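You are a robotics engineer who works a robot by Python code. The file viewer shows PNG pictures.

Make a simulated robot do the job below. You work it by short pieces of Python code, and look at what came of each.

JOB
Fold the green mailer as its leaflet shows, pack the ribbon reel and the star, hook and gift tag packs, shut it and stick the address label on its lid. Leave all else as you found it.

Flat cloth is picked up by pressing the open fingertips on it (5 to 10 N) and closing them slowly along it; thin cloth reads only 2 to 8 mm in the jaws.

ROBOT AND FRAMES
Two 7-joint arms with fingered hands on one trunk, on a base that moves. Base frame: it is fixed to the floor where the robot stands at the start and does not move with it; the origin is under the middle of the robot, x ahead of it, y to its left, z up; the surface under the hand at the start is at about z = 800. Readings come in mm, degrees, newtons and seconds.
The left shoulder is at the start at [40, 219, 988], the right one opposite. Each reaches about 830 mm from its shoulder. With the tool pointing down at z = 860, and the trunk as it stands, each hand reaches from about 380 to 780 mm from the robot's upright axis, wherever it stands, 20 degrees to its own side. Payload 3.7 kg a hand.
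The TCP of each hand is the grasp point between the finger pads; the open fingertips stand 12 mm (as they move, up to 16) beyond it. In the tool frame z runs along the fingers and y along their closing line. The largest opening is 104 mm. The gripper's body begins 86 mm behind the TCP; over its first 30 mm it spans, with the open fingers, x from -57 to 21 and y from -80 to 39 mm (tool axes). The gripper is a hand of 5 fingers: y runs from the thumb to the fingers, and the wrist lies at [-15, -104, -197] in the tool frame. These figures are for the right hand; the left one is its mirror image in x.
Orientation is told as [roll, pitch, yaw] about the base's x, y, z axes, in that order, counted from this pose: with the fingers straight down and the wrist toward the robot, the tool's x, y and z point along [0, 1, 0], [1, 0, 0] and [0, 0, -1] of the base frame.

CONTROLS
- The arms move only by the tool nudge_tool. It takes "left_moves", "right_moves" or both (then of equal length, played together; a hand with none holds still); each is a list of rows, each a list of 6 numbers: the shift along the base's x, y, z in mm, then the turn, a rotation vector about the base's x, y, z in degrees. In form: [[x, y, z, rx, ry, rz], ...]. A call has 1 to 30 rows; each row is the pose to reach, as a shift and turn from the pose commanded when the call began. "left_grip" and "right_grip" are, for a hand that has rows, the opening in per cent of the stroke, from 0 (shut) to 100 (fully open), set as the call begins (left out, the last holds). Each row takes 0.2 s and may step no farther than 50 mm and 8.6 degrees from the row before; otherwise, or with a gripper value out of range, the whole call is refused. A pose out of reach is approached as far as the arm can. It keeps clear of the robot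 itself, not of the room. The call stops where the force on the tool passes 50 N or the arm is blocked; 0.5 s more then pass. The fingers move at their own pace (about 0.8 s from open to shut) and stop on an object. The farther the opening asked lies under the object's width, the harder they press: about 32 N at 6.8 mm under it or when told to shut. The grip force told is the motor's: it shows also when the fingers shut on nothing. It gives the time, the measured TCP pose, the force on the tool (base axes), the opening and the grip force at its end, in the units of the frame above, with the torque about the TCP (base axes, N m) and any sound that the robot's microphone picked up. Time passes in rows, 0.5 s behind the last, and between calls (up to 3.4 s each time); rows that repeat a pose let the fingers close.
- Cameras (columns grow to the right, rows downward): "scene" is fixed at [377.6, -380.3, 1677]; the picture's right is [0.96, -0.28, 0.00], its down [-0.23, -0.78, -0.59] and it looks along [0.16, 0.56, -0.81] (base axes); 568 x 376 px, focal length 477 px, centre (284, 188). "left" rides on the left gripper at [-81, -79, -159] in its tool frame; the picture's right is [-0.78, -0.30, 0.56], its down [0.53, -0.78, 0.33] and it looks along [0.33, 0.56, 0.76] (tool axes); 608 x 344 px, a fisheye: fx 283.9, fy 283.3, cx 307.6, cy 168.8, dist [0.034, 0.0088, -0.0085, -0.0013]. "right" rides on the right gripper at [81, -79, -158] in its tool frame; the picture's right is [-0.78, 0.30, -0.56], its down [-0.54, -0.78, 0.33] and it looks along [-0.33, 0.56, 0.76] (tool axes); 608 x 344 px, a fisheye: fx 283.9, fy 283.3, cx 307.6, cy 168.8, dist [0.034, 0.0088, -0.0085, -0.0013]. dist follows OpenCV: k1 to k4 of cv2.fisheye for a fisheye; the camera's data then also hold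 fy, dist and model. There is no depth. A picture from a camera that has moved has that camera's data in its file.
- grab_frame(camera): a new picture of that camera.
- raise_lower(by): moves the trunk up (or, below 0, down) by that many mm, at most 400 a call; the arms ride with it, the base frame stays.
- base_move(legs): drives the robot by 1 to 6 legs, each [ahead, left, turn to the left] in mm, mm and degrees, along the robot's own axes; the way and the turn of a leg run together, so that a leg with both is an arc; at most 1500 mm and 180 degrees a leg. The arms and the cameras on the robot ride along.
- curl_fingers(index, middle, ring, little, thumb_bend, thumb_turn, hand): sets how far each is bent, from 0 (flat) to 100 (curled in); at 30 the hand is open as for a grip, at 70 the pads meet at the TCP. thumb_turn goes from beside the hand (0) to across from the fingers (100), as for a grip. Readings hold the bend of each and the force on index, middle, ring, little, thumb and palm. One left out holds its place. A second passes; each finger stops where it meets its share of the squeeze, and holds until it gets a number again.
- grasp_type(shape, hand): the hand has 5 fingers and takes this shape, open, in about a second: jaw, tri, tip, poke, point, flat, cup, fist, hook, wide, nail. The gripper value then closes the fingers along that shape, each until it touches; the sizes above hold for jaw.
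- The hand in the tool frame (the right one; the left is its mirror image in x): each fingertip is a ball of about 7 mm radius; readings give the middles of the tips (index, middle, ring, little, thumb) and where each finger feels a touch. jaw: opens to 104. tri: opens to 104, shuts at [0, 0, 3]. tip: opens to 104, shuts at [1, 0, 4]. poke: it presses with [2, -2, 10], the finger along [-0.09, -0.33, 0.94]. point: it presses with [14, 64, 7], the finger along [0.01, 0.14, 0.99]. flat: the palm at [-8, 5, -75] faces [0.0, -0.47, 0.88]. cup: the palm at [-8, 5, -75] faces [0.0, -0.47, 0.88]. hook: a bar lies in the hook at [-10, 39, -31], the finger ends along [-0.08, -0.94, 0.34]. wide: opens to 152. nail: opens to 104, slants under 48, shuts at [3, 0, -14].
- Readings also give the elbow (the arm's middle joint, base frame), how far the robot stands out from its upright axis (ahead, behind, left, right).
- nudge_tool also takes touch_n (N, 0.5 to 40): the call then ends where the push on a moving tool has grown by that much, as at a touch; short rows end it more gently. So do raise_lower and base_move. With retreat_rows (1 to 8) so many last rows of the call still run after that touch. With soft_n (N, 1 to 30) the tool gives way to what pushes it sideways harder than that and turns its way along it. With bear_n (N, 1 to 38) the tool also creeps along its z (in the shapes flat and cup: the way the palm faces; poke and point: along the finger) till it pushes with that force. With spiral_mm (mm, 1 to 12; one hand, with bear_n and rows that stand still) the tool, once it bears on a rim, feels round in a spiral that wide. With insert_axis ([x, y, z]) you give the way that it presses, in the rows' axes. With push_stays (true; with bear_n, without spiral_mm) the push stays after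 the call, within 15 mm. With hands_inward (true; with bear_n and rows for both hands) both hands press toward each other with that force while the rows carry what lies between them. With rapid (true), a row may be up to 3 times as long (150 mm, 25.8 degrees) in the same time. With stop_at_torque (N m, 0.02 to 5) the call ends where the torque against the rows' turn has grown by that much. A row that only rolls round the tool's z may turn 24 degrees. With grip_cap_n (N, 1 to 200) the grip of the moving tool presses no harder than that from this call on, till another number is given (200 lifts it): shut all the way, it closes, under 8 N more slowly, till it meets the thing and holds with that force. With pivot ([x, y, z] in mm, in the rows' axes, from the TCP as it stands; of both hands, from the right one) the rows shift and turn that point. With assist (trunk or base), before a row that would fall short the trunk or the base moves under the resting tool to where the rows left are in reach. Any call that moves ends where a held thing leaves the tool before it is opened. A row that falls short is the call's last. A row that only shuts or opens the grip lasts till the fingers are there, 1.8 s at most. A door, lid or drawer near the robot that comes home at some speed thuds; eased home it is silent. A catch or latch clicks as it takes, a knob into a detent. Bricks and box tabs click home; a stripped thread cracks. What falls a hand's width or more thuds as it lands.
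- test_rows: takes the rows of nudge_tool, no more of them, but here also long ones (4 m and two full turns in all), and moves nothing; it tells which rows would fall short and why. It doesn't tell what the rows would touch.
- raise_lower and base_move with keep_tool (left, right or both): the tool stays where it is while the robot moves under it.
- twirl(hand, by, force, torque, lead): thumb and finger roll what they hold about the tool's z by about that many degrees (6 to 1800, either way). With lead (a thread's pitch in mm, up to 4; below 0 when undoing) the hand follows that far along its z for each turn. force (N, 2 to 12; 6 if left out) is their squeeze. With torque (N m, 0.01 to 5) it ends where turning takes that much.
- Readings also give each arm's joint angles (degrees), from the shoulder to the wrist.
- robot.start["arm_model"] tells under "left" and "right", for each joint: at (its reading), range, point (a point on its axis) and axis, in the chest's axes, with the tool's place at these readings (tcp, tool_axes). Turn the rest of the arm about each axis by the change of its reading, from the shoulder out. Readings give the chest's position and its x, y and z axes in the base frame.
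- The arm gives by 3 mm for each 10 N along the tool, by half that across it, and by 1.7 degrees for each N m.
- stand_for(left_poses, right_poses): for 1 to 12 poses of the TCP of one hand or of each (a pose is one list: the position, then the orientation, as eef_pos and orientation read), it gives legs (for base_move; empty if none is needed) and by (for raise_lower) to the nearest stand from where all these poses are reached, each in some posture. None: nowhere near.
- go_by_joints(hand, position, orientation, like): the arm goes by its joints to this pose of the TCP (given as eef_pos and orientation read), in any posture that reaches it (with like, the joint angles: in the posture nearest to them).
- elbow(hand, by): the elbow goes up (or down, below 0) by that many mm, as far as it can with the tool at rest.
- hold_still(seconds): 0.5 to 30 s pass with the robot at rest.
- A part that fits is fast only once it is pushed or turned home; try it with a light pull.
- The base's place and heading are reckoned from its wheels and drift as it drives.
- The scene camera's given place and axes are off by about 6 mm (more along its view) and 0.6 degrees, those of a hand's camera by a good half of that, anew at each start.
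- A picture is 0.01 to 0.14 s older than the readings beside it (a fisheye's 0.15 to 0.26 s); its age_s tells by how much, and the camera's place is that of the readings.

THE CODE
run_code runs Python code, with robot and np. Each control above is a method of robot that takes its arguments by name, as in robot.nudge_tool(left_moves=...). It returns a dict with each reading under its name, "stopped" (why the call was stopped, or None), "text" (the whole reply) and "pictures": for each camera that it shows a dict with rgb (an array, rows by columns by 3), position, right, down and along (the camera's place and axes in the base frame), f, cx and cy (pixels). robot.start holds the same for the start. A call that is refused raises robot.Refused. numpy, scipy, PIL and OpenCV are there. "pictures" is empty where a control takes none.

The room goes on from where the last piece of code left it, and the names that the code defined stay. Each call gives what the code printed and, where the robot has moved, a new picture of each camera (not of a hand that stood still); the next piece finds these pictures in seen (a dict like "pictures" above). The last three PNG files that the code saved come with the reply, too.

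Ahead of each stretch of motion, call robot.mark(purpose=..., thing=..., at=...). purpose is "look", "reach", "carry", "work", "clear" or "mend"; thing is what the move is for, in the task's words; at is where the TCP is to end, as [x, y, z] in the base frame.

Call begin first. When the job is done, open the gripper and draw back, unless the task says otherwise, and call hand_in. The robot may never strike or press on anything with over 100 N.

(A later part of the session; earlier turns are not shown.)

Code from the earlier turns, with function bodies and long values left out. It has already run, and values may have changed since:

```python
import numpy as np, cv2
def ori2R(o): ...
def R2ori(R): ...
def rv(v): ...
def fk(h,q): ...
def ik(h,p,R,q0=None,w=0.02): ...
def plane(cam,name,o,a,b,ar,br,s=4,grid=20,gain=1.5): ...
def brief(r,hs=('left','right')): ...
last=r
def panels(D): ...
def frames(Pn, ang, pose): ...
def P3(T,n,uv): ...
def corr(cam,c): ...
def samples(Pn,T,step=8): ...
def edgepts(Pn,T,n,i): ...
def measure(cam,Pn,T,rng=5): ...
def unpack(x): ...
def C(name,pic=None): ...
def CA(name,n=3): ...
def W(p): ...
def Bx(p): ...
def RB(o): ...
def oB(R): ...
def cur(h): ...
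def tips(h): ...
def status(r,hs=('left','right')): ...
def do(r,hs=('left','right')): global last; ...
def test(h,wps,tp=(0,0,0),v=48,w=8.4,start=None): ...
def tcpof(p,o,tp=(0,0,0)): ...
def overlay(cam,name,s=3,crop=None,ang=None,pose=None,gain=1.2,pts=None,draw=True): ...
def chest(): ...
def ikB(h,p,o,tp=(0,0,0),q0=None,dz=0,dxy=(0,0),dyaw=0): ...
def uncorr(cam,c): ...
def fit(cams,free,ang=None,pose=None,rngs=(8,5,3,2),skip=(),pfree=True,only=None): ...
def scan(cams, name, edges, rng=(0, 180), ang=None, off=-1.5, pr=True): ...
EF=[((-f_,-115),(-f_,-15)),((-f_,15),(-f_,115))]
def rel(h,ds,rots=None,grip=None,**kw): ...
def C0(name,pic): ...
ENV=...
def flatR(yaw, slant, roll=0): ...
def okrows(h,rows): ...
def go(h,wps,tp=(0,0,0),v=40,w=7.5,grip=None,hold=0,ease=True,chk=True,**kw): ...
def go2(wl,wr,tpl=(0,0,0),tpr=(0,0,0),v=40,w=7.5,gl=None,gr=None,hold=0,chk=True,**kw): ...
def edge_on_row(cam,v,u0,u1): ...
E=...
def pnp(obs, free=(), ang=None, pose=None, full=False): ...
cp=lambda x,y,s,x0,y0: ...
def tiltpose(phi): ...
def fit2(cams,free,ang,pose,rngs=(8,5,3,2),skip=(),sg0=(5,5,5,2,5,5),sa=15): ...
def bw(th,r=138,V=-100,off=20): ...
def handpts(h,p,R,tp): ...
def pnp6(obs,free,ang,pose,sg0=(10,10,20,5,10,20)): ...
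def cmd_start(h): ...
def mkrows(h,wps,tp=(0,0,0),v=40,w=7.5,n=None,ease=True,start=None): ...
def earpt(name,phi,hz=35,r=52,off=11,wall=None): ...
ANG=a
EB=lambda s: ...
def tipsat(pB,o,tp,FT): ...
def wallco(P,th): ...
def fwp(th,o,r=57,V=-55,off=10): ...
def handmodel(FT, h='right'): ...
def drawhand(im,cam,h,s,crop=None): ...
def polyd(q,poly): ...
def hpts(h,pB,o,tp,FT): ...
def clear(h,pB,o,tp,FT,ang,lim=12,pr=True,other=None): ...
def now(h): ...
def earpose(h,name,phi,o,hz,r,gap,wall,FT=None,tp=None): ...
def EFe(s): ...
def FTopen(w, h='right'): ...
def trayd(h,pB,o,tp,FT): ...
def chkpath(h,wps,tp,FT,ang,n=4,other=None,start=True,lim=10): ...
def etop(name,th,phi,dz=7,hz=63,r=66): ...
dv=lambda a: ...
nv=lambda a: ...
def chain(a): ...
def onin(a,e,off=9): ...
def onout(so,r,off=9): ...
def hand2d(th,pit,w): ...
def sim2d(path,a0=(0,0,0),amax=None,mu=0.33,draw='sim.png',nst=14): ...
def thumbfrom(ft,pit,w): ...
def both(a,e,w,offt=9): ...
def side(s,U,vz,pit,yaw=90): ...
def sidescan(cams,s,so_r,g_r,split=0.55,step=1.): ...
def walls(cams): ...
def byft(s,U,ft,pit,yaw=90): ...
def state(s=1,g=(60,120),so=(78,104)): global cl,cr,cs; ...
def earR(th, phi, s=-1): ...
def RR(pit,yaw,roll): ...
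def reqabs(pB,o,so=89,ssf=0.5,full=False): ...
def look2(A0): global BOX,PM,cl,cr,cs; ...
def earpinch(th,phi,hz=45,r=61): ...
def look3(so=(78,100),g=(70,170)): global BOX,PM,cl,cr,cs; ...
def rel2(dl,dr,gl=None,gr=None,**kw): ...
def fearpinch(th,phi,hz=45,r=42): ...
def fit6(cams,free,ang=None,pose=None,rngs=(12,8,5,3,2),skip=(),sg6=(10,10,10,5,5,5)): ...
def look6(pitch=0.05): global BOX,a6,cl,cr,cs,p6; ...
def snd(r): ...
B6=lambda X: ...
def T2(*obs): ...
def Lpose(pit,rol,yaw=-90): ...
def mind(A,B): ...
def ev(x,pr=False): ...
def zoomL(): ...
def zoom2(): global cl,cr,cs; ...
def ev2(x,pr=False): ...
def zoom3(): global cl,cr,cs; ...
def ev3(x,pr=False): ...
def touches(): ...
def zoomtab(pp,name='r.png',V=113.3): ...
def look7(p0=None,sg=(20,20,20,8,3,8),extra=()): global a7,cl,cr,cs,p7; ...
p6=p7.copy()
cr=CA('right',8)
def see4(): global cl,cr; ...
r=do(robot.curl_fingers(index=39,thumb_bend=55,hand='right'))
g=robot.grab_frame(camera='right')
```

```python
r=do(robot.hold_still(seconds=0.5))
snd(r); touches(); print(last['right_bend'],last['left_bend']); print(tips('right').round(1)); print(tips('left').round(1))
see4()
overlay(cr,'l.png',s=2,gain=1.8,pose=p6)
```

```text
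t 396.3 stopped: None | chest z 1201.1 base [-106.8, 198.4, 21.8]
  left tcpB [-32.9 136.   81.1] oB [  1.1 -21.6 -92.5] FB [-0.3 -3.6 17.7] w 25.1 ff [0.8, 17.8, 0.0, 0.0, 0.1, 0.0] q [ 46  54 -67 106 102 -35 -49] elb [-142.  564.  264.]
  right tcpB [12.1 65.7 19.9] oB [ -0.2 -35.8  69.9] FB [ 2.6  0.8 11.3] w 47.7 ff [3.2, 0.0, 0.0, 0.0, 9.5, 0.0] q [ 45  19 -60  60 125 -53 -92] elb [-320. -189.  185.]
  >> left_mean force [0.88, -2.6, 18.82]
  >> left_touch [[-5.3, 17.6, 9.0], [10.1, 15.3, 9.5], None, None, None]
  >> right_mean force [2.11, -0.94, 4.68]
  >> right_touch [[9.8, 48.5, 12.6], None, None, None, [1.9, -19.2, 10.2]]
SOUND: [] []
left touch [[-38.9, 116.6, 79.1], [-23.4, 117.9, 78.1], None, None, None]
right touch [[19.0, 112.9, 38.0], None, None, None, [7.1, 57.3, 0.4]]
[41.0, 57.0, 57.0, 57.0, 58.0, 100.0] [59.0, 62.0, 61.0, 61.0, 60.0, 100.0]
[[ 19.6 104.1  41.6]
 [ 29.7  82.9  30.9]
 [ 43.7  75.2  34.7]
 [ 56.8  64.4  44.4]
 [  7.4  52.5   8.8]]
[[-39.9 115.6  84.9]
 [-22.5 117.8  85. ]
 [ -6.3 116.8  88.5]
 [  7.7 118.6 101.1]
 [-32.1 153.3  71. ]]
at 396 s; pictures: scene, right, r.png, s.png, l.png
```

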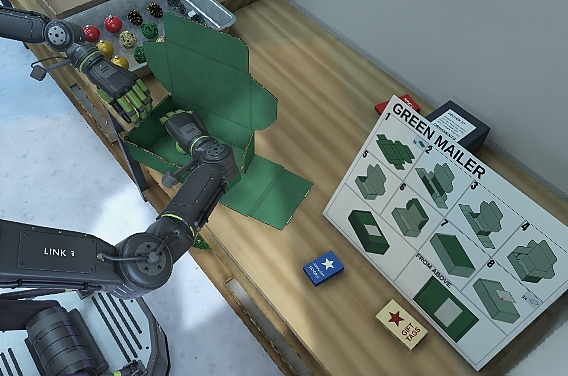

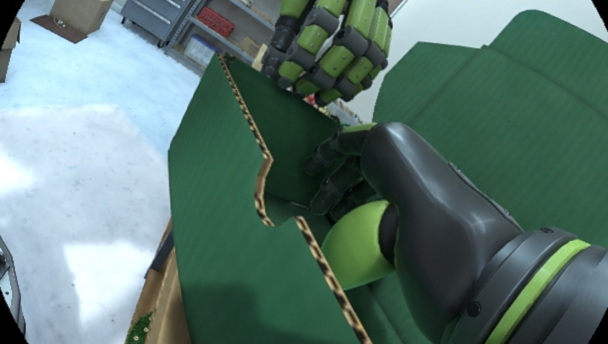

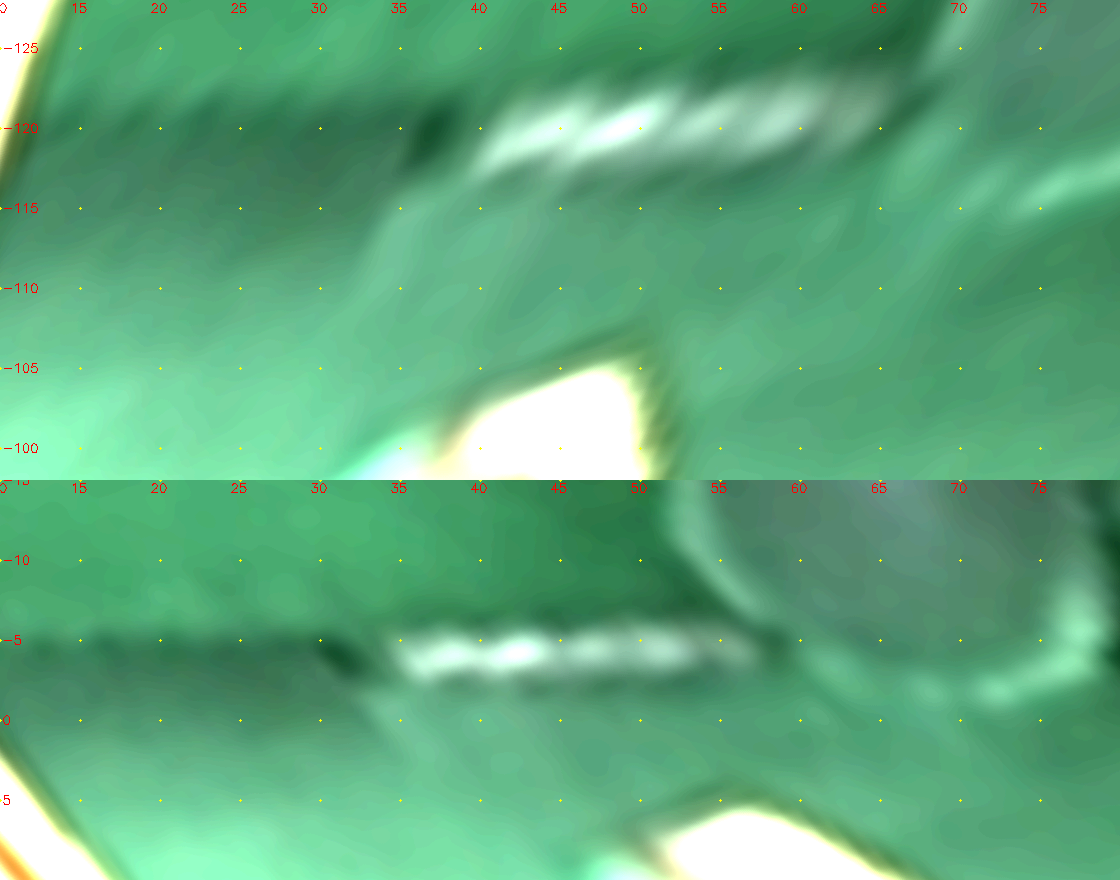

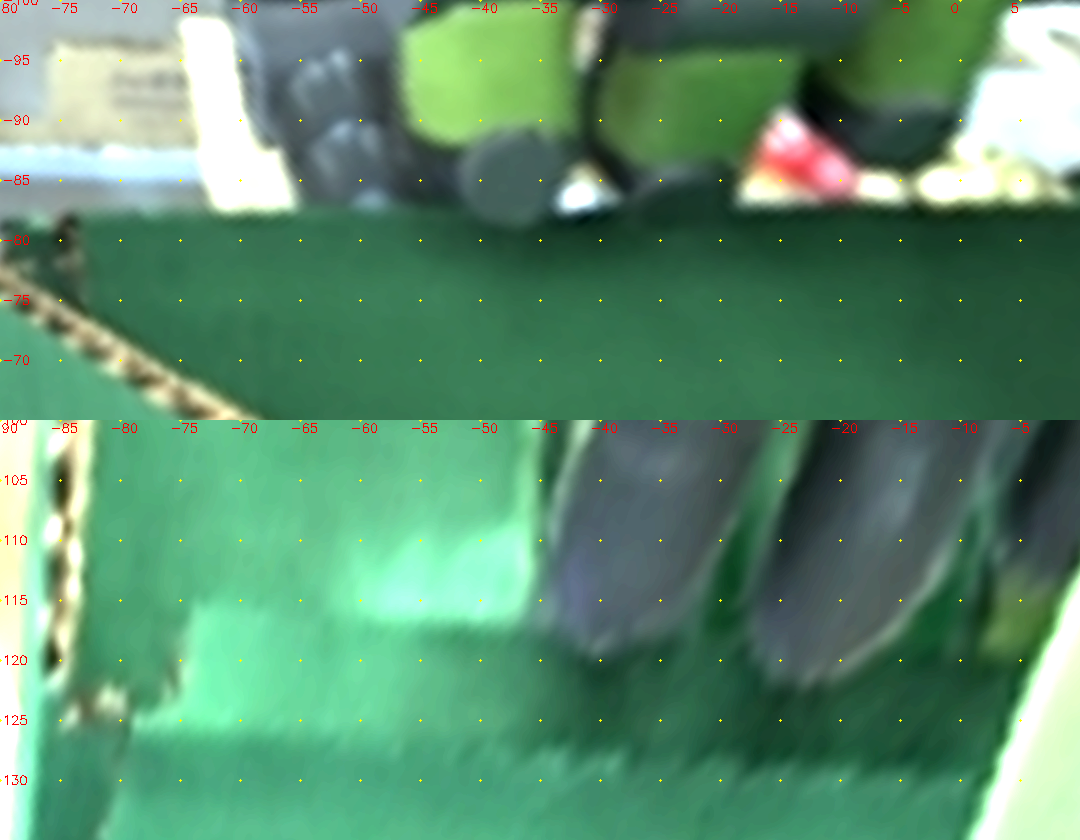

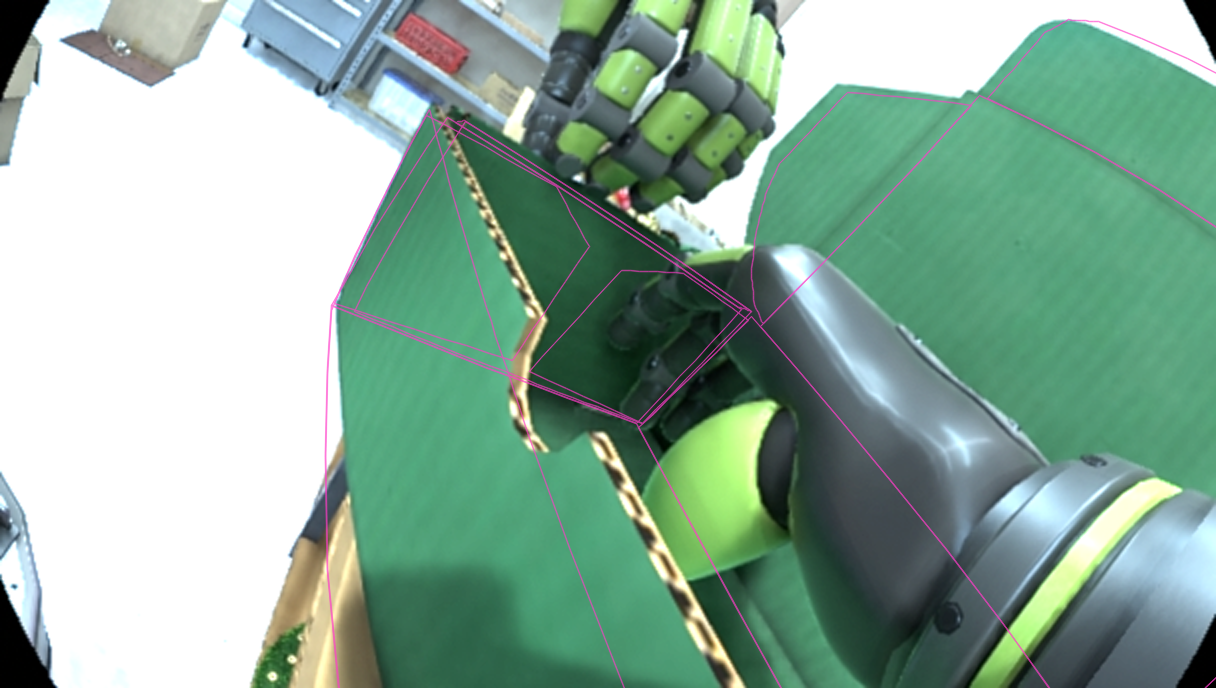

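```python
cs=CA('scene'); cl=CA('left',4)
a7,p7=fit6([cl,cs],['back'],pose=np.r_[378,372,803,44,0,0],rngs=(16,12,8,5,3,2),skip=('ebL','efL','siL','ssL','soL','front','efR','ebR'),sg6=(20,20,20,8,3,8))
overlay(cs,'r.png',s=4,gain=1.6,crop=(60,0,320,270),pose=p7)
overlay(cl,'l.png',s=4,gain=2.2,crop=(200,60,460,340),pose=p7)
p6=p7.copy(); BOX=np.r_[p6[:2],803,p6[3]]; status(last); touches(); print(tips('right').round(1)); print(tips('left').round(1)); print(last['right_fingertips'])
```

```text
n [20, 108] med 0.12 [378.4 371.1 800.7  43.8  -0.6   0.1] {'back': 84.9}
t 396.3 stopped: None | chest z 1201.1 base [-106.8, 198.4, 21.8]
  left tcpB [-31.9 135.3  81.1] oB [  1.1 -21.6 -96.3] FB [-0.6 -3.6 17.7] w 25.1 ff [0.8, 17.8, 0.0, 0.0, 0.1, 0.0] q [ 46  54 -67 106 102 -35 -49] elb [-113.  570.  264.]
  right tcpB [ 8.5 62.2 19.9] oB [ -0.2 -35.8  66.1] FB [ 2.7  0.6 11.3] w 47.7 ff [3.2, 0.0, 0.0, 0.0, 9.5, 0.0] q [ 45  19 -60  60 125 -53 -92] elb [-340. -171.  185.]
  >> left_mean force [0.88, -2.6, 18.82]
  >> left_touch [[-5.3, 17.6, 9.0], [10.1, 15.3, 9.5], None, None, None]
  >> right_mean force [2.11, -0.94, 4.68]
  >> right_touch [[9.8, 48.5, 12.6], None, None, None, [1.9, -19.2, 10.2]]
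left touch [[-39.1, 116.3, 79.1], [-23.6, 116.6, 78.1], None, None, None]
right touch [[18.4, 108.9, 38.0], None, None, None, [2.9, 54.2, 0.4]]
[[ 18.4 100.   41.6]
 [ 27.1  78.2  30.9]
 [ 40.6  69.6  34.7]
 [ 53.   57.9  44.4]
 [  2.9  49.3   8.8]]
[[-40.1 115.3  84.9]
 [-22.6 116.5  85. ]
 [ -6.6 114.4  88.5]
 [  7.5 115.2 101.1]
 [-30.  152.5  71. ]]
[[6.2, 44.0, 4.9], [-10.6, 24.4, 4.1], [-26.4, 24.7, -0.3], [-42.5, 25.8, -11.5], [-0.1, -17.9, 0.8]]
at 396 s; pictures: r.png, l.png
```

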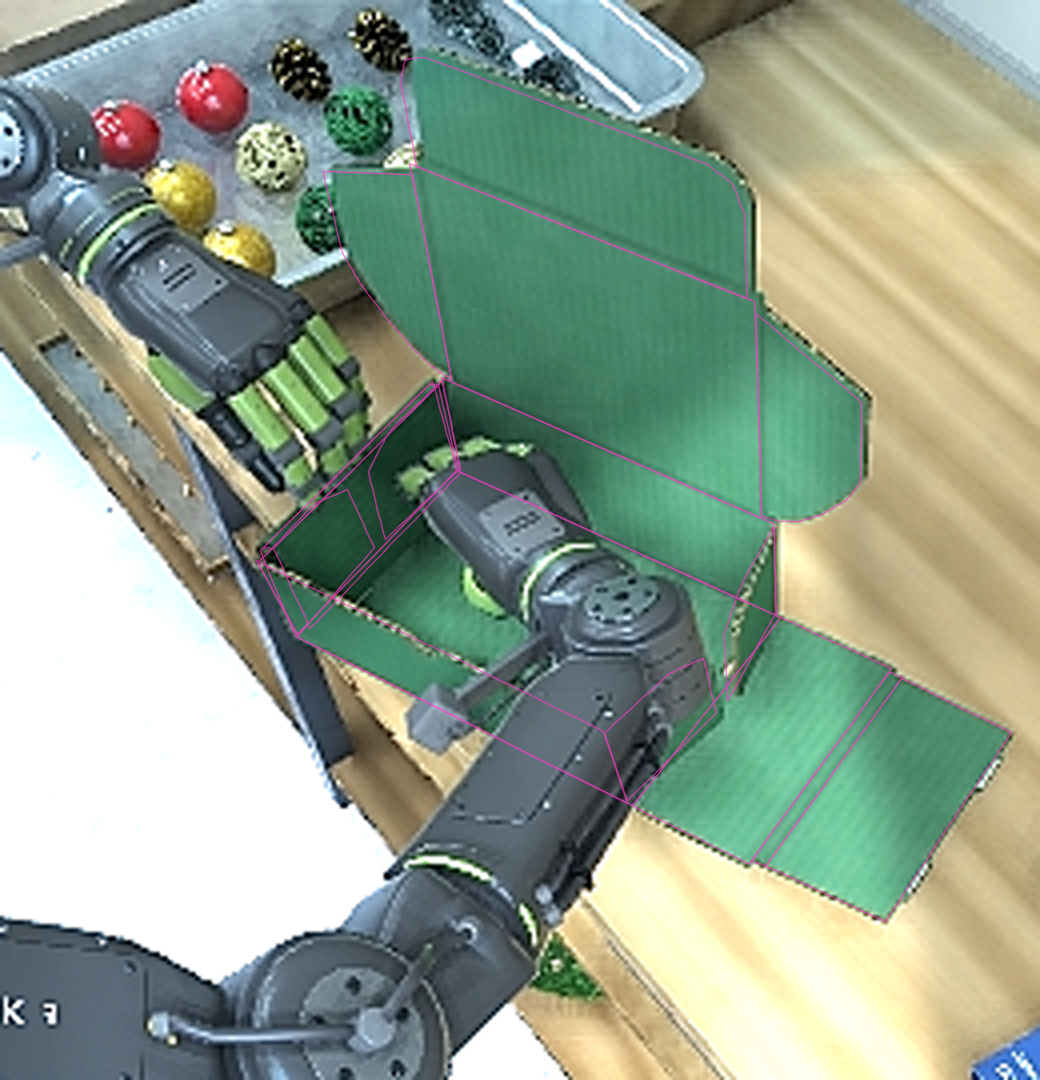

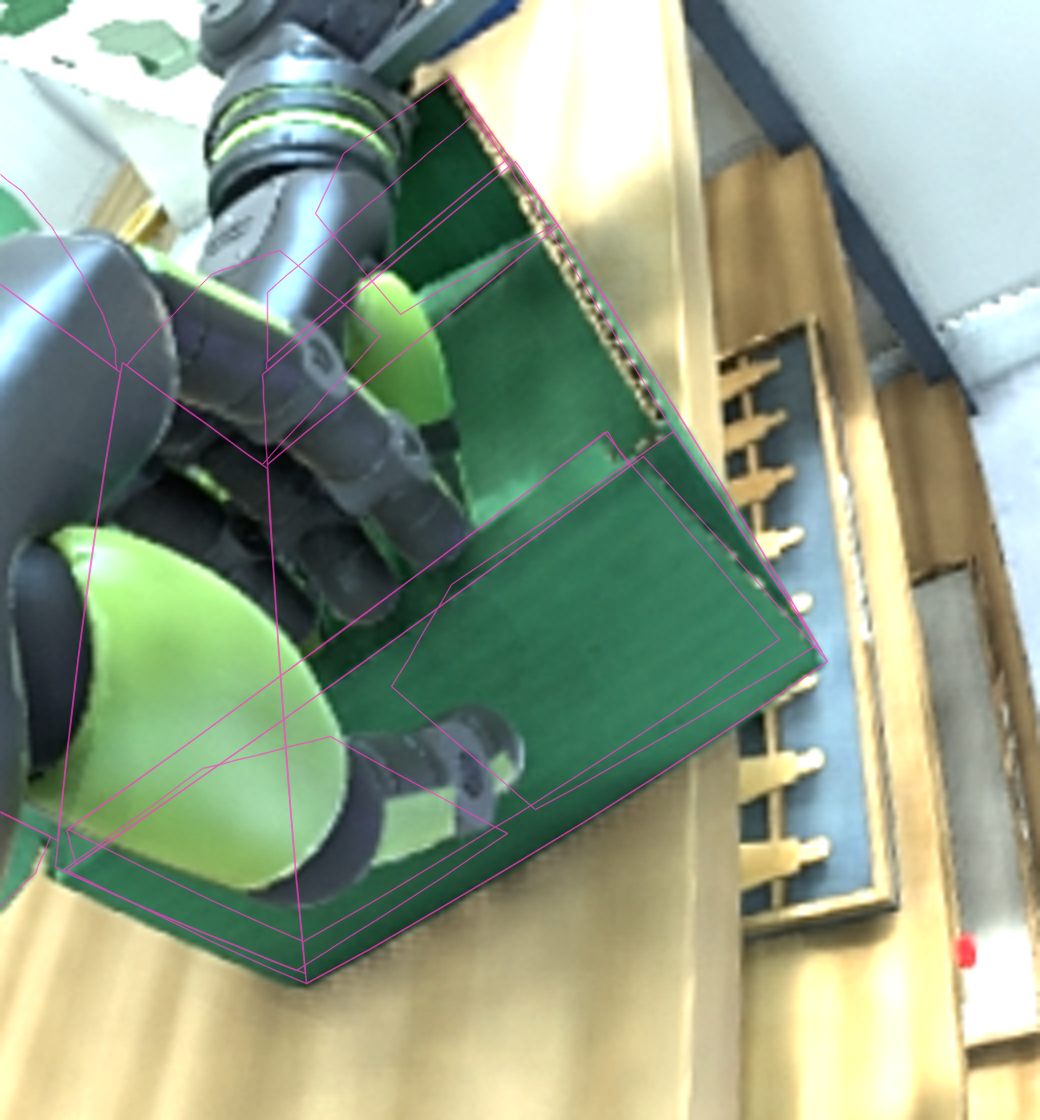

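```python
ANG.update(soL=90,ssL=85,siL=92,back=85.5)
p,R=cur('right'); RBm=rv([0,0,-BOX[3]])@R; FTn=np.array(last['right_fingertips'])
for t in ([8.5,62.2,26],[0,68,26.5],[-8,70.7,26.5],[-15,70.7,26.5]):
    clear('right',t,RBm,(0,0,0),FTn,{},lim=14,other=now('left'))
print(ikB('right',[-15,70.7,26.5],oB(R)))
```

```text
[ 8 62 26]  {'base': (7, 'T3', 'in', [3, 49]), 'ebL': (11, 'I3', 'in', [121, 181]), 'soL': (14, 'I3', 'in', [18, 169]), 'ssL': (13, 'I2', 'in', [15, 224]), 'siL': (1, 'I3', 'out', [18, 236]), 'efR': (11, 'wrist', 'in', [-198, -151]), 'hand': (20, 'I2', 'R3'), 'table': (10, 'T3')}
[ 0 68 26]  {'base': (8, 'T3', 'in', [-6, 55]), 'ebL': (5, 'I3', 'in', [121, 189]), 'soL': (8, 'I3', 'in', [10, 169]), 'ssL': (8, 'I2', 'in', [6, 218]), 'siL': (-5, 'I3', 'out', [10, 235]), 'efR': (13, 'wrist', 'in', [-199, -142]), 'hand': (11, 'I2', 'R3'), 'table': (11, 'T3')}
[-8 71 26]  {'base': (8, 'T3', 'in', [-14, 58]), 'front': (12, 'wrist', 'in', [-196, -92]), 'efL': (7, 'I3', 'in', [-119, 201]), 'ebL': (4, 'I3', 'in', [120, 197]), 'soL': (5, 'I3', 'in', [2, 169]), 'ssL': (6, 'I2', 'in', [-2, 215]), 'siL': (-7, 'I3', 'out', [2, 235]), 'hand': (7, 'I2', 'R3'), 'table': (11, 'T3')}
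[-15  71  26]  {'base': (8, 'T3', 'in', [-21, 58]), 'front': (9, 'wrist', 'in', [-194, -79]), 'efL': (3, 'I3', 'in', [-120, 194]), 'ebL': (9, 'I3', 'in', [119, 204]), 'soL': (5, 'I3', 'in', [-5, 169]), 'ssL': (6, 'I2', 'in', [-9, 215]), 'siL': (-7, 'I3', 'out', [-5, 235]), 'hand': (8, 'I2', 'R3'), 'table': (11, 'T3')}
q [ 43  23 -61  70 123 -48 -87] err 0.0 elbow [-362. -187.  186.] wrist [ -83. -118.  126.]
at 396 s; pictures: none, as the robot has not moved
```

```python
robot.mark(purpose='work',thing="left inner wall of the green mailer",at=W([-10,70.5,26.5]).round().tolist())
dl=[(0,-0.7,3),(0,-1.5,6)]+[(0,-1.5,6)]*7
dr=[(0,0,4),(-2,0,9),(-8,0,12),(-14,2,12),(-18,5,12),(-18,7,12),(-18,7.6,12),(-18,7.6,12),(-18,7.6,12)]
r=rel2(dl,dr)
snd(r); touches(); print(last['right_bend'],last['left_bend']); print(tips('right').round(1)); print(tips('left').round(1))
see4()
overlay(cr,'l.png',s=2,gain=1.8,pose=p6)
```

```text
t 397.8 stopped: stopped in row 5 (right hand): the held thing left the tool; the commanded pose is now the measured one | chest z 1201.1 base [-106.7, 198.4, 21.8]
  left tcpB [-28.5 133.5  80.9] oB [  0.4 -21.4 -96.1] FB [0.9 0.1 0.4] w 23.0 ff [0.0, 0.0, 0.1, 0.0, 0.0, 0.1] q [ 47  54 -67 106 102 -35 -48] elb [-115.  568.  264.]
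  right tcpB [-2.2 62.  25.7] oB [ -0.1 -35.4  66.3] FB [ 0.2 -0.7  0.9] w 52.6 ff [0.6, 0.0, 0.0, 0.0, 0.1, 0.1] q [ 44  22 -60  66 123 -51 -88] elb [-350. -181.  188.]
  >> right_touch [[11.2, 52.5, 11.5], None, None, None, None]
  >> left joints allow a turn about the tool's z of [160.0, -10.0]
  >> right joints allow a turn about the tool's z of [30.0, -100.0]
  >> stopped in row 5 (right hand) the held thing left the tool; the commanded pose is now the measured one
SOUND: [] []
right touch [[7.5, 111.8, 46.7], None, None, None, None]
[39.0, 57.0, 57.0, 57.0, 57.0, 100.0] [61.0, 63.0, 61.0, 61.0, 60.0, 100.0]
[[  8.  101.8  48.5]
 [ 16.5  78.1  36.5]
 [ 30.   69.6  40.3]
 [ 42.5  58.   50.1]
 [ -7.9  48.   14.1]]
[[-36.7 116.   85.3]
 [-18.6 115.6  83.2]
 [ -3.2 112.5  87.9]
 [ 11.1 113.3 100.3]
 [-26.4 151.   70.1]]
at 398 s; pictures: scene, right, r.png, s.png, l.png
```

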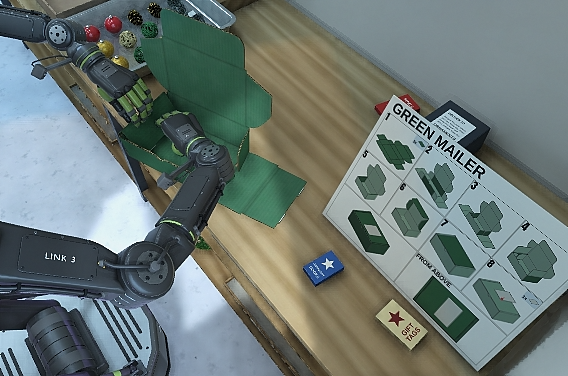

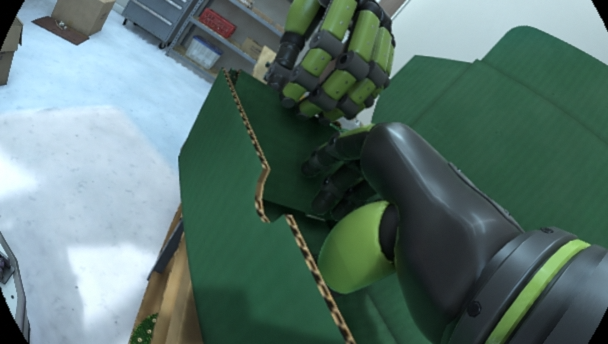

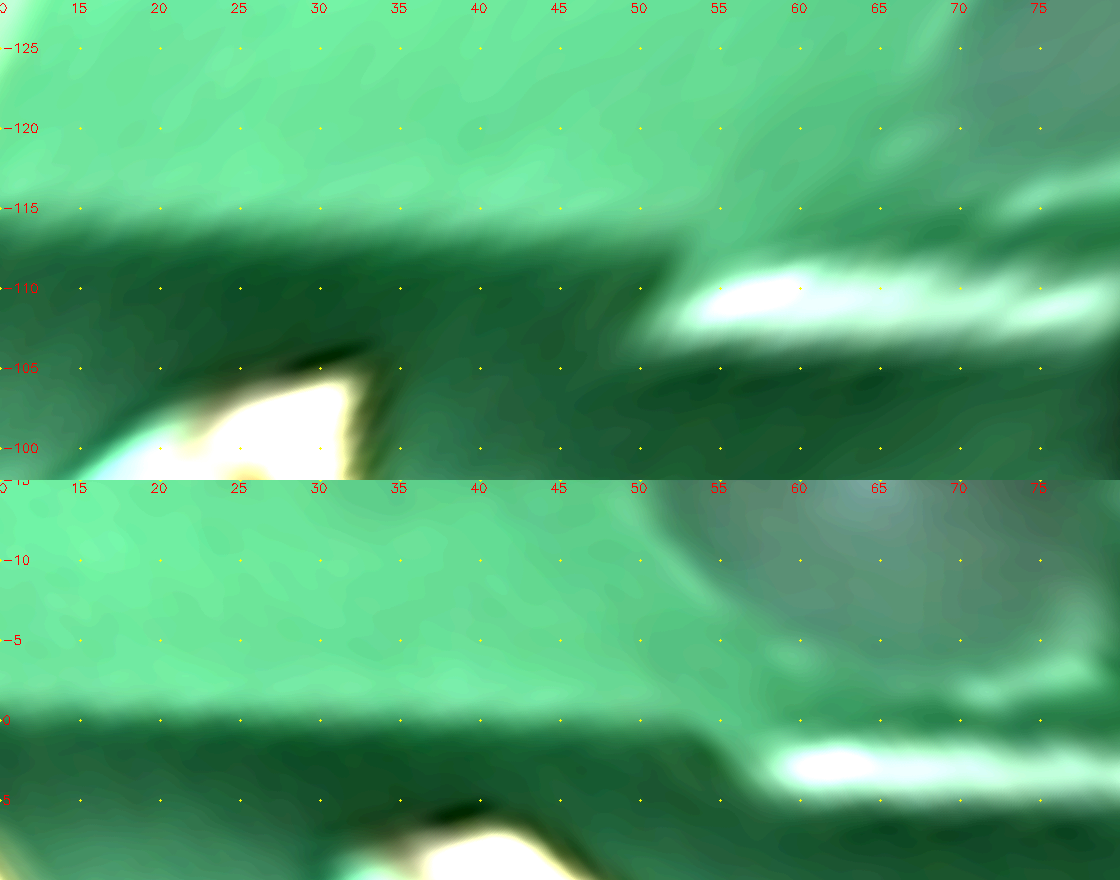

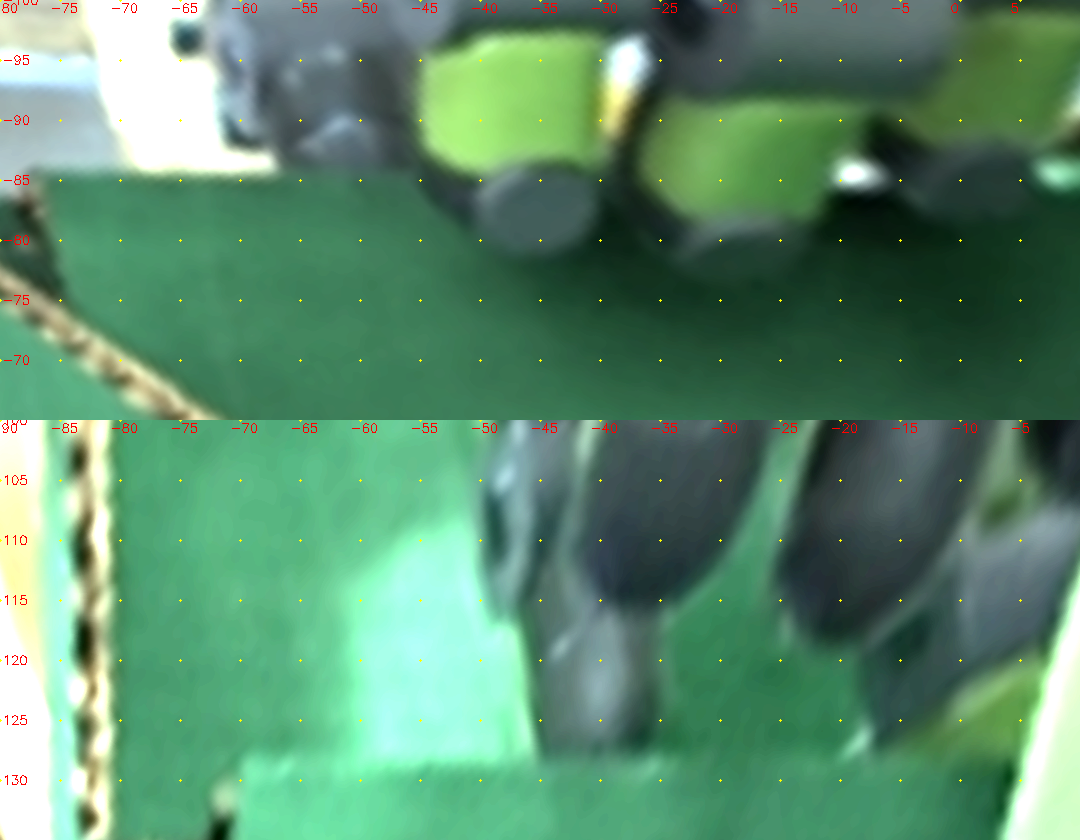

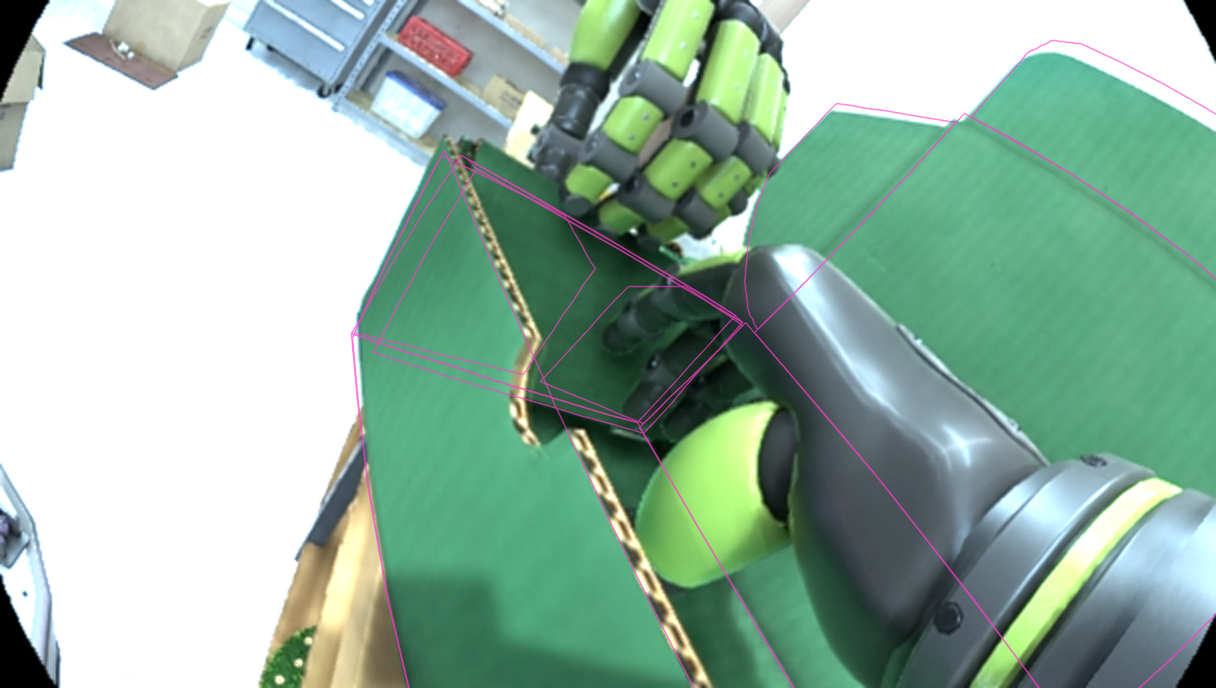

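```python
look7(np.r_[366,386,803,43,0,0])
p6=p7.copy(); BOX=np.r_[p6[:2],803,p6[3]]
ANG['front']=scan([cl,cr,cs],'front',EF,(76,100))[1][0]
ANG.update(sidescan([cl,cr,cs],1,(80,98),(125,175)))
status(last); touches(); print(tips('right').round(1)); print(tips('left').round(1)); print(ANG)
overlay(cr,'s.png',s=2,gain=1.8,pose=p7)
overlay(cl,'l.png',s=4,gain=2.2,crop=(200,60,460,340),pose=p7)
overlay(cs,'r.png',s=4,gain=1.6,crop=(60,0,320,270),pose=p7)
```

```text
n [23, 9, 110] med 0.14 [368.6 382.8 801.   42.8  -0.4   0.2] {'back': 83.9}
front [(85.5, 0.1), (84.0, 0.149), (84.5, 0.11)]
[(np.float64(0.041), 83.0, 138.5), (np.float64(0.04), 82.0, 138.5), (np.float64(0.035), 84.0, 138.5), (np.float64(0.033), 97.0, 159.5)]
t 397.8 stopped: stopped in row 5 (right hand): the held thing left the tool; the commanded pose is now the measured one | chest z 1201.1 base [-106.7, 198.4, 21.8]
  left tcpB [-31.5 117.7  80.9] oB [  0.4 -21.4 -95.1] FB [0.9 0.1 0.4] w 23.0 ff [0.0, 0.0, 0.1, 0.0, 0.0, 0.1] q [ 47  54 -67 106 102 -35 -48] elb [-125.  550.  264.]
  right tcpB [-3.9 46.6 25.7] oB [ -0.1 -35.4  67.3] FB [ 0.2 -0.7  0.9] w 52.6 ff [0.6, 0.0, 0.0, 0.0, 0.1, 0.1] q [ 44  22 -60  66 123 -51 -88] elb [-348. -202.  188.]
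  >> right_touch [[11.2, 52.5, 11.5], None, None, None, None]
  >> left joints allow a turn about the tool's z of [160.0, -10.0]
  >> right joints allow a turn about the tool's z of [30.0, -100.0]
  >> stopped in row 5 (right hand) the held thing left the tool; the commanded pose is now the measured one
right touch [[4.9, 96.6, 46.7], None, None, None, None]
[[ 5.6 86.7 48.5]
 [14.5 63.1 36.5]
 [28.1 54.8 40.3]
 [40.8 43.5 50.1]
 [-9.4 32.6 14.1]]
[[-39.3 100.1  85.3]
 [-21.3 100.   83.2]
 [ -5.8  97.1  87.9]
 [  8.5  98.2 100.3]
 [-29.7 135.3  70.1]]
{'front': 84.0, 'back': np.float64(83.90850087358903), 'wR': np.float64(5.93850542752475), 'lid': np.float64(-0.20371935950429956), 'ebR': 80, 'ebL': 90, 'efR': 80, 'wL': np.float64(-0.11023784248675754), 'efL': 90, 'soL': np.float64(83.0), 'ssL': np.float64(76.17500000000001), 'siL': np.float64(62.324999999999996)}
at 398 s; pictures: s.png, l.png, r.png
```

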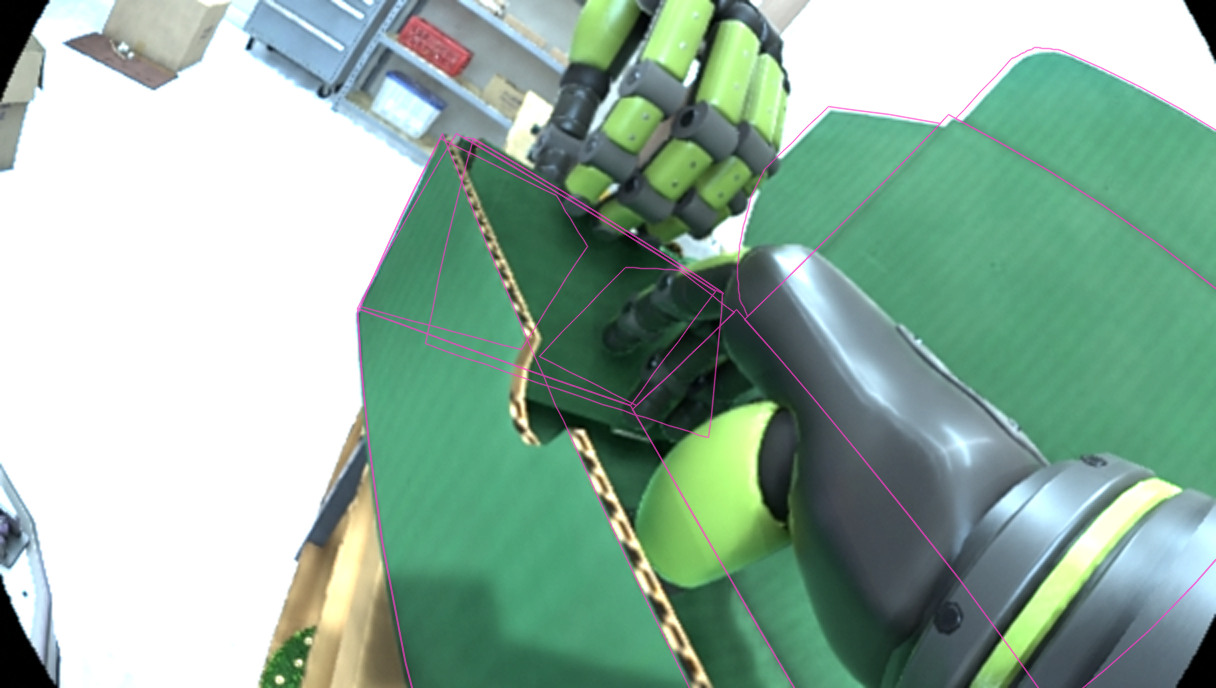

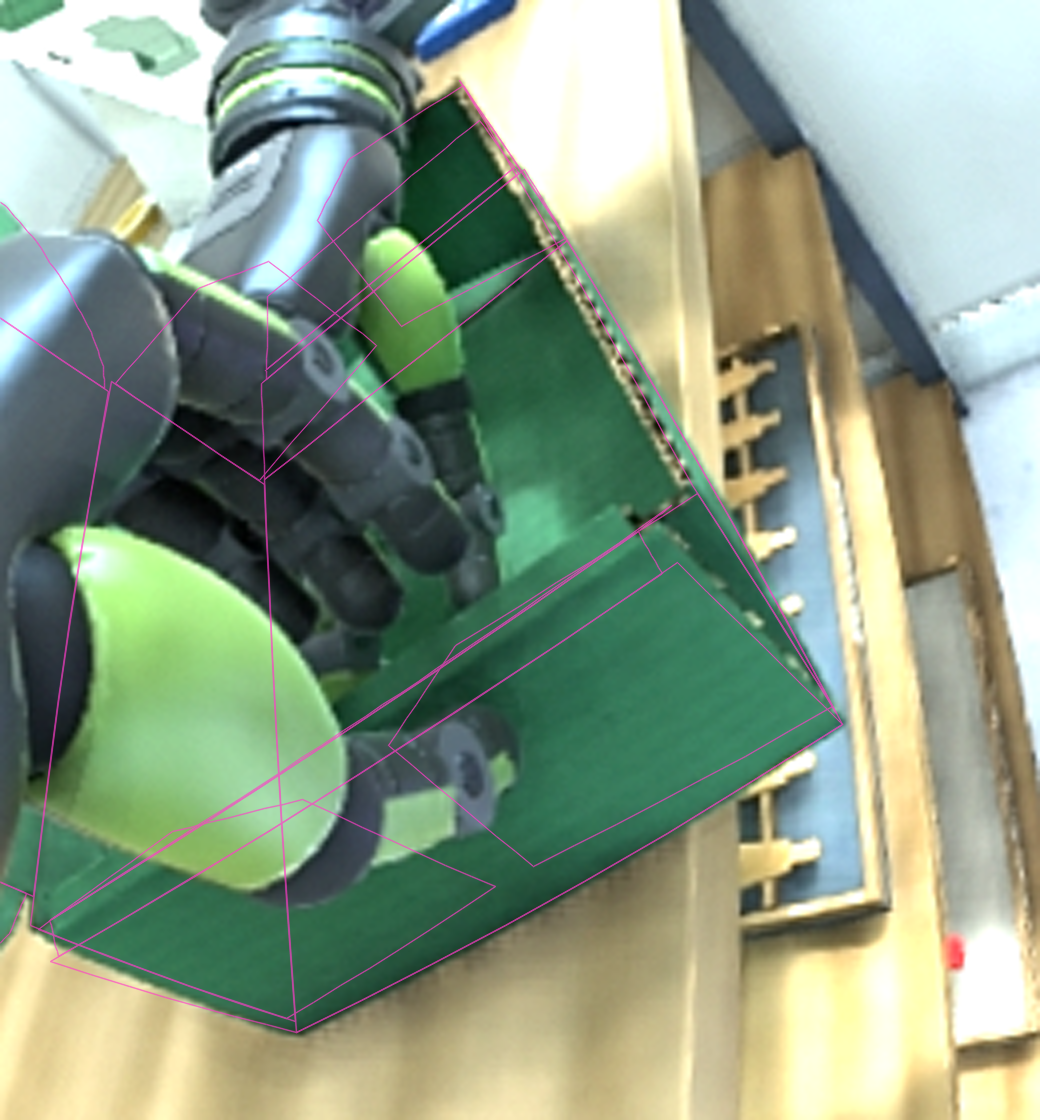

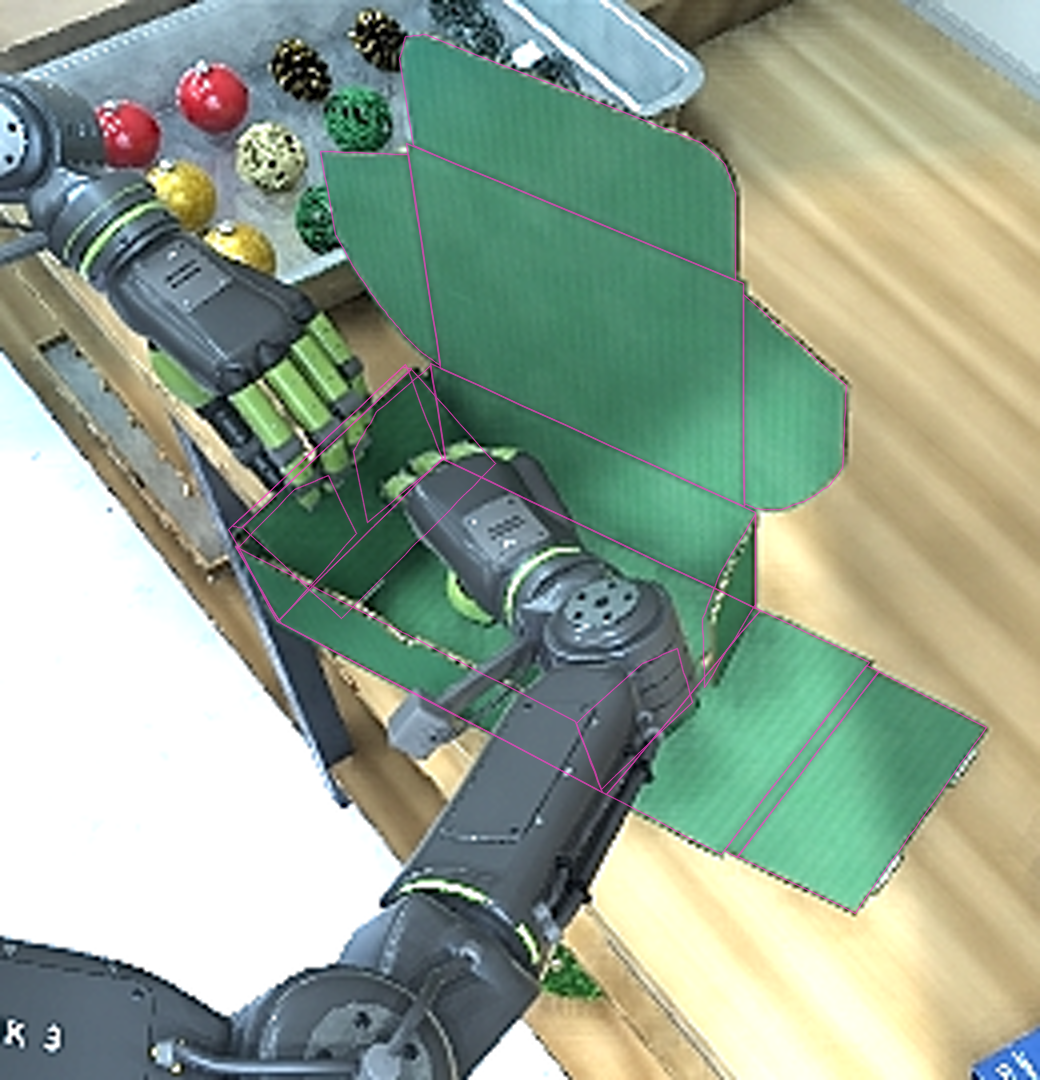

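```python
ANG.update(soL=88,ssL=52,siL=102)
for n in ['FR','FRo','FW','TT','TGR','w148','FTo','FT15','wpA','wpB','wpC','wp0','wp1','wpe','st2','st3','st4']:
    print(n,np.round(globals()[n],1).tolist() if isinstance(globals()[n],np.ndarray) else globals()[n])
print(Bx(E).round())
print({k:Bx(v).round().tolist() for k,v in ENV.items()})
print(ikB('right',[0,-104,47],[68,0,0]))
```

```text
FR [[5.9, 28.9, 3.3], [-11.1, 28.3, 3.3], [-28.1, 29.1, 0.1], [-43.0, 30.4, -12.1], [-0.6, -29.2, 3.1]]
FRo [[6.0, 28.0, 7.8], [-11.0, 28.0, 8.1], [-27.5, 29.0, 3.9], [-43.0, 29.2, -10.9], [0.0, -29.0, 6.4]]
FW [[6.0, 24.0, 7.4], [-11.0, 24.0, 7.7], [-27.5, 25.0, 3.6], [-43.0, 25.6, -10.6], [0.0, -25.0, 6.2]]
TT [-0.0, -39.5, 6.3]
TGR [-2.5, 28.0, 8.6]
w148 ([np.float64(-29.011505722252537), -97, np.float64(90.65063509461095)], array([[-0.7, -0.3,  0.6],
       [-0.2,  0.9,  0.3],
       [-0.7,  0.1, -0.7]]))
FTo [[-6.8, 17.4, 3.1], [10.8, 18.7, 3.8], [27.3, 19.9, 1.2], [41.5, 21.6, -11.9], [-0.1, -20.1, 3.1]]
FT15 [[-6.0, 8.4, 4.0], [11.0, 8.4, 4.0], [27.3, 9.2, 0.5], [42.5, 11.0, -12.0], [0.0, -8.8, 3.0]]
wpA [([-65, 156, 63], [-10.000000000000007, -43.0, -76.0]), ([-100, 140, 61], [-19.999999999999996, -45.99999999999999, -61.999999999999986]), ([-107, 114, 58], [-27.000000000000007, -49.00000000000001, -52.0]), ([-97, 108, 58], [-27.0, -49.999999999999986, -50.99999999999999])]
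wpB [([-88, 108, 58], [-24.999999999999996, -49.0, -50.00000000000001])]
wpC [([-87.5, 110, 57], [-12.000000000000004, -35.0, -50.00000000000001]), ([-87.5, 111, 56], [-3.000000000000001, -23.999999999999996, -50.00000000000001]), ([-87.5, 112, 54], [3.1805546814635168e-15, -13.999999999999995, -50.00000000000001])]
wp0 [(array([ 49.8, 128.4, 102.2]), [0, 0, -92])]
wp1 [(array([  36.3, -132. ,   78.9]), [0, -4, 50]), (array([  28.4, -132. ,   74.1]), [0, -4, 50]), (array([  22.1, -132. ,   69.6]), [0, -4, 50]), (array([  17.4, -132. ,   65.5]), [0, -4, 50])]
wpe (array([-32.5, -90.3,  44.5]), [0, -22, 100])
st2 [((200, 118), -45, 62), ((275, 98), -45, 62), ((278, 58), -45, 62), (array([225.8,  64.7]), -47, 62), (array([195.1,  70.1]), -47, 62), (array([163.3,  59.9]), -47, 62)]
st3 [(array([144.2,  55.1]), np.float64(-40.0), 62), (array([133.7,  53.3]), np.float64(-27.5), 62), (array([129.7,  40.4]), np.float64(-22.5), 62)]
st4 [((134, 44), -12, 62), ((130, 42), -6, 44), ((137, 40), 0, 44), ((130, 40), 0, 28), ((138, 39), 0, 28), ((130.5, 39), 0, 11)]
[[-123. -112.   -3.]
 [-102.  -58.   -3.]
 [ -87.  -17.   -3.]
 [ -75.   17.   -3.]
 [ -64.   49.   -3.]
 [ -52.   79.   -3.]
 [ -55.   76.   -3.]
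 [-102.  -49.   -3.]
 [-133. -135.   -3.]
 [-158. -205.   -3.]
 [-181. -267.   -3.]]
{'edge': [[-123.0, -112.0, -3.0], [-52.0, 79.0, -3.0]], 'tray': [[42.0, 280.0, 55.0], [428.0, 148.0, 55.0]], 'leaf': [[12.0, -356.0, -0.0], [155.0, -406.0, 257.0], [-139.0, -746.0, -0.0]], 'hook': [-100.0, -415.0, -0.0], 'tags': [-128.0, -599.0, -0.0]}
q [ 47  33 -62  52 143 -53 -26] err 0.0 elbow [-374. -251.  216.] wrist [-104. -293.  107.]
at 398 s; pictures: none, as the robot has not moved
```

```python
FTn=np.array(last['right_fingertips'])
wp=[([-6,30,55],[0,-35,67]),([-14,-10,105],[8,-30,58]),([-22,-55,135],[22,-22,45])]
chkpath('right',wp,(0,0,0),FTn,{},other=now('left'),lim=12)
robot.mark(purpose='reach',thing="front and back walls of the green mailer (hold them upright)",at=W([0,-104,47]).round().tolist())
r=go('right',wp,v=40,w=7.5)
r=do(robot.curl_fingers(index=0,middle=0,ring=0,little=0,thumb_bend=0,hand='right'),('right',))
F0=np.array(last['right_fingertips']); print(F0)
wp=[([-35,-105,125],[48,-8,18]),([-35,-135,80],[65,0,3]),([-25,-137,54],[68,0,0]),([0,-130,48],[68,0,0]),([0,-104,47],[68,0,0])]
chkpath('right',wp,(0,0,0),F0,{},other=now('left'),lim=14)
print(tipsat([0,-104,47],[68,0,0],(0,0,0),F0).round())
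test('right',wp)
```

```text
[-6 30 55] [  0 -35  67] {'siL': (8, 'I3', 'out', [5, 245]), 'hand': (11, 'I2', 'R3')}
[-14 -10 105] [  8 -30  58] {'hand': (22, 'I3', 'R2')}
[-22 -55 135] [ 22 -22  45] {}
t 399.7 stopped: None | chest z 1200.4 base [-106.8, 198.4, 21.8]
  right tcpB [-21.6 -55.6 134.8] oB [ 21.7 -21.8  45. ] FB [ 1.2 -0.5  0.5] w 59.5 ff [0.1, 0.0, 0.0, 0.0, 0.0, 0.0] q [ 59  38 -65  78 122 -56 -47] elb [-371. -281.  272.]
  >> left_touch [None, [6.7, 17.0, 13.3], None, None, [0.5, -12.8, 4.1]]
  >> right joints allow a turn about the tool's z of [210.0, -70.0]
t 401.0 stopped: None | chest z 1200.4 base [-106.8, 198.4, 21.8]
  right tcpB [-22.3 -54.3 134.9] oB [ 21.7 -21.6  45.1] FB [-0.6 -1.5  0.8] w 147.7 ff [0.0, 0.0, 0.1, 0.0, 0.0, 0.0] q [ 59  38 -65  78 122 -56 -47] elb [-371. -281.  272.]
  >> left_mean force [-0.56, 0.42, 0.67]
  >> left_touch [[-9.6, 14.6, 9.9], [7.4, 13.5, 11.1], None, None, [-0.8, -7.4, 4.4]]
  >> right_mean force [0.12, -0.05, 0.14]
[[  9.6  83.8 -11.7]
 [-10.6  88.4  -6.1]
 [-31.3  87.1 -14.5]
 [-51.1  69.8 -29.7]
 [ -8.7 -76.9  -8. ]]
[ -35 -105  125] [48 -8 18] {}
[ -35 -135   80] [65  0  3] {'ebR': (4, 'M3', 'out', [163, -152])}
[ -25 -137   54] [68  0  0] {'ebR': (8, 'I3', 'out', [155, -153]), 'soR': (11, 'L3', 'in', [45, -184]), 'table': (14, 'L3')}
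[   0 -130   48] [68  0  0] {'ebR': (9, 'I3', 'out', [139, -122]), 'soR': (5, 'L3', 'in', [70, -177]), 'table': (8, 'L3'), 'ssR': (12, 'L2', 'in', [65, -194]), 'efR': (11, 'T3', 'out', [-120, -127]), 'back': (13, 'I3', 'in', [139, -137])}
[   0 -104   47] [68  0  0] {'front': (-2, 'T3', 'in', [-119, -115]), 'back': (-7, 'I3', 'in', [139, -118]), 'efR': (-8, 'T3', 'out', [-120, -124]), 'ebR': (-7, 'I3', 'out', [140, -120]), 'soR': (4, 'L3', 'in', [70, -170]), 'table': (7, 'L3'), 'wR': (10, 'I2', 'in', [145, -130]), 'lid': (9, 'I3', 'in', [140, -114])}
[[  84. -111.   60.]
 [  88. -114.   39.]
 [  87. -129.   23.]
 [  70. -151.   11.]
 [ -77. -115.   42.]]
every row is in reach
right fingertips at the last pose, as now bent (base frame): [[505.0, 357.0, 863.0], [510.0, 359.0, 842.0], [520.0, 346.0, 825.0], [522.0, 319.0, 813.0], [389.0, 246.0, 843.0]]
at 401 s; pictures: scene, right
```

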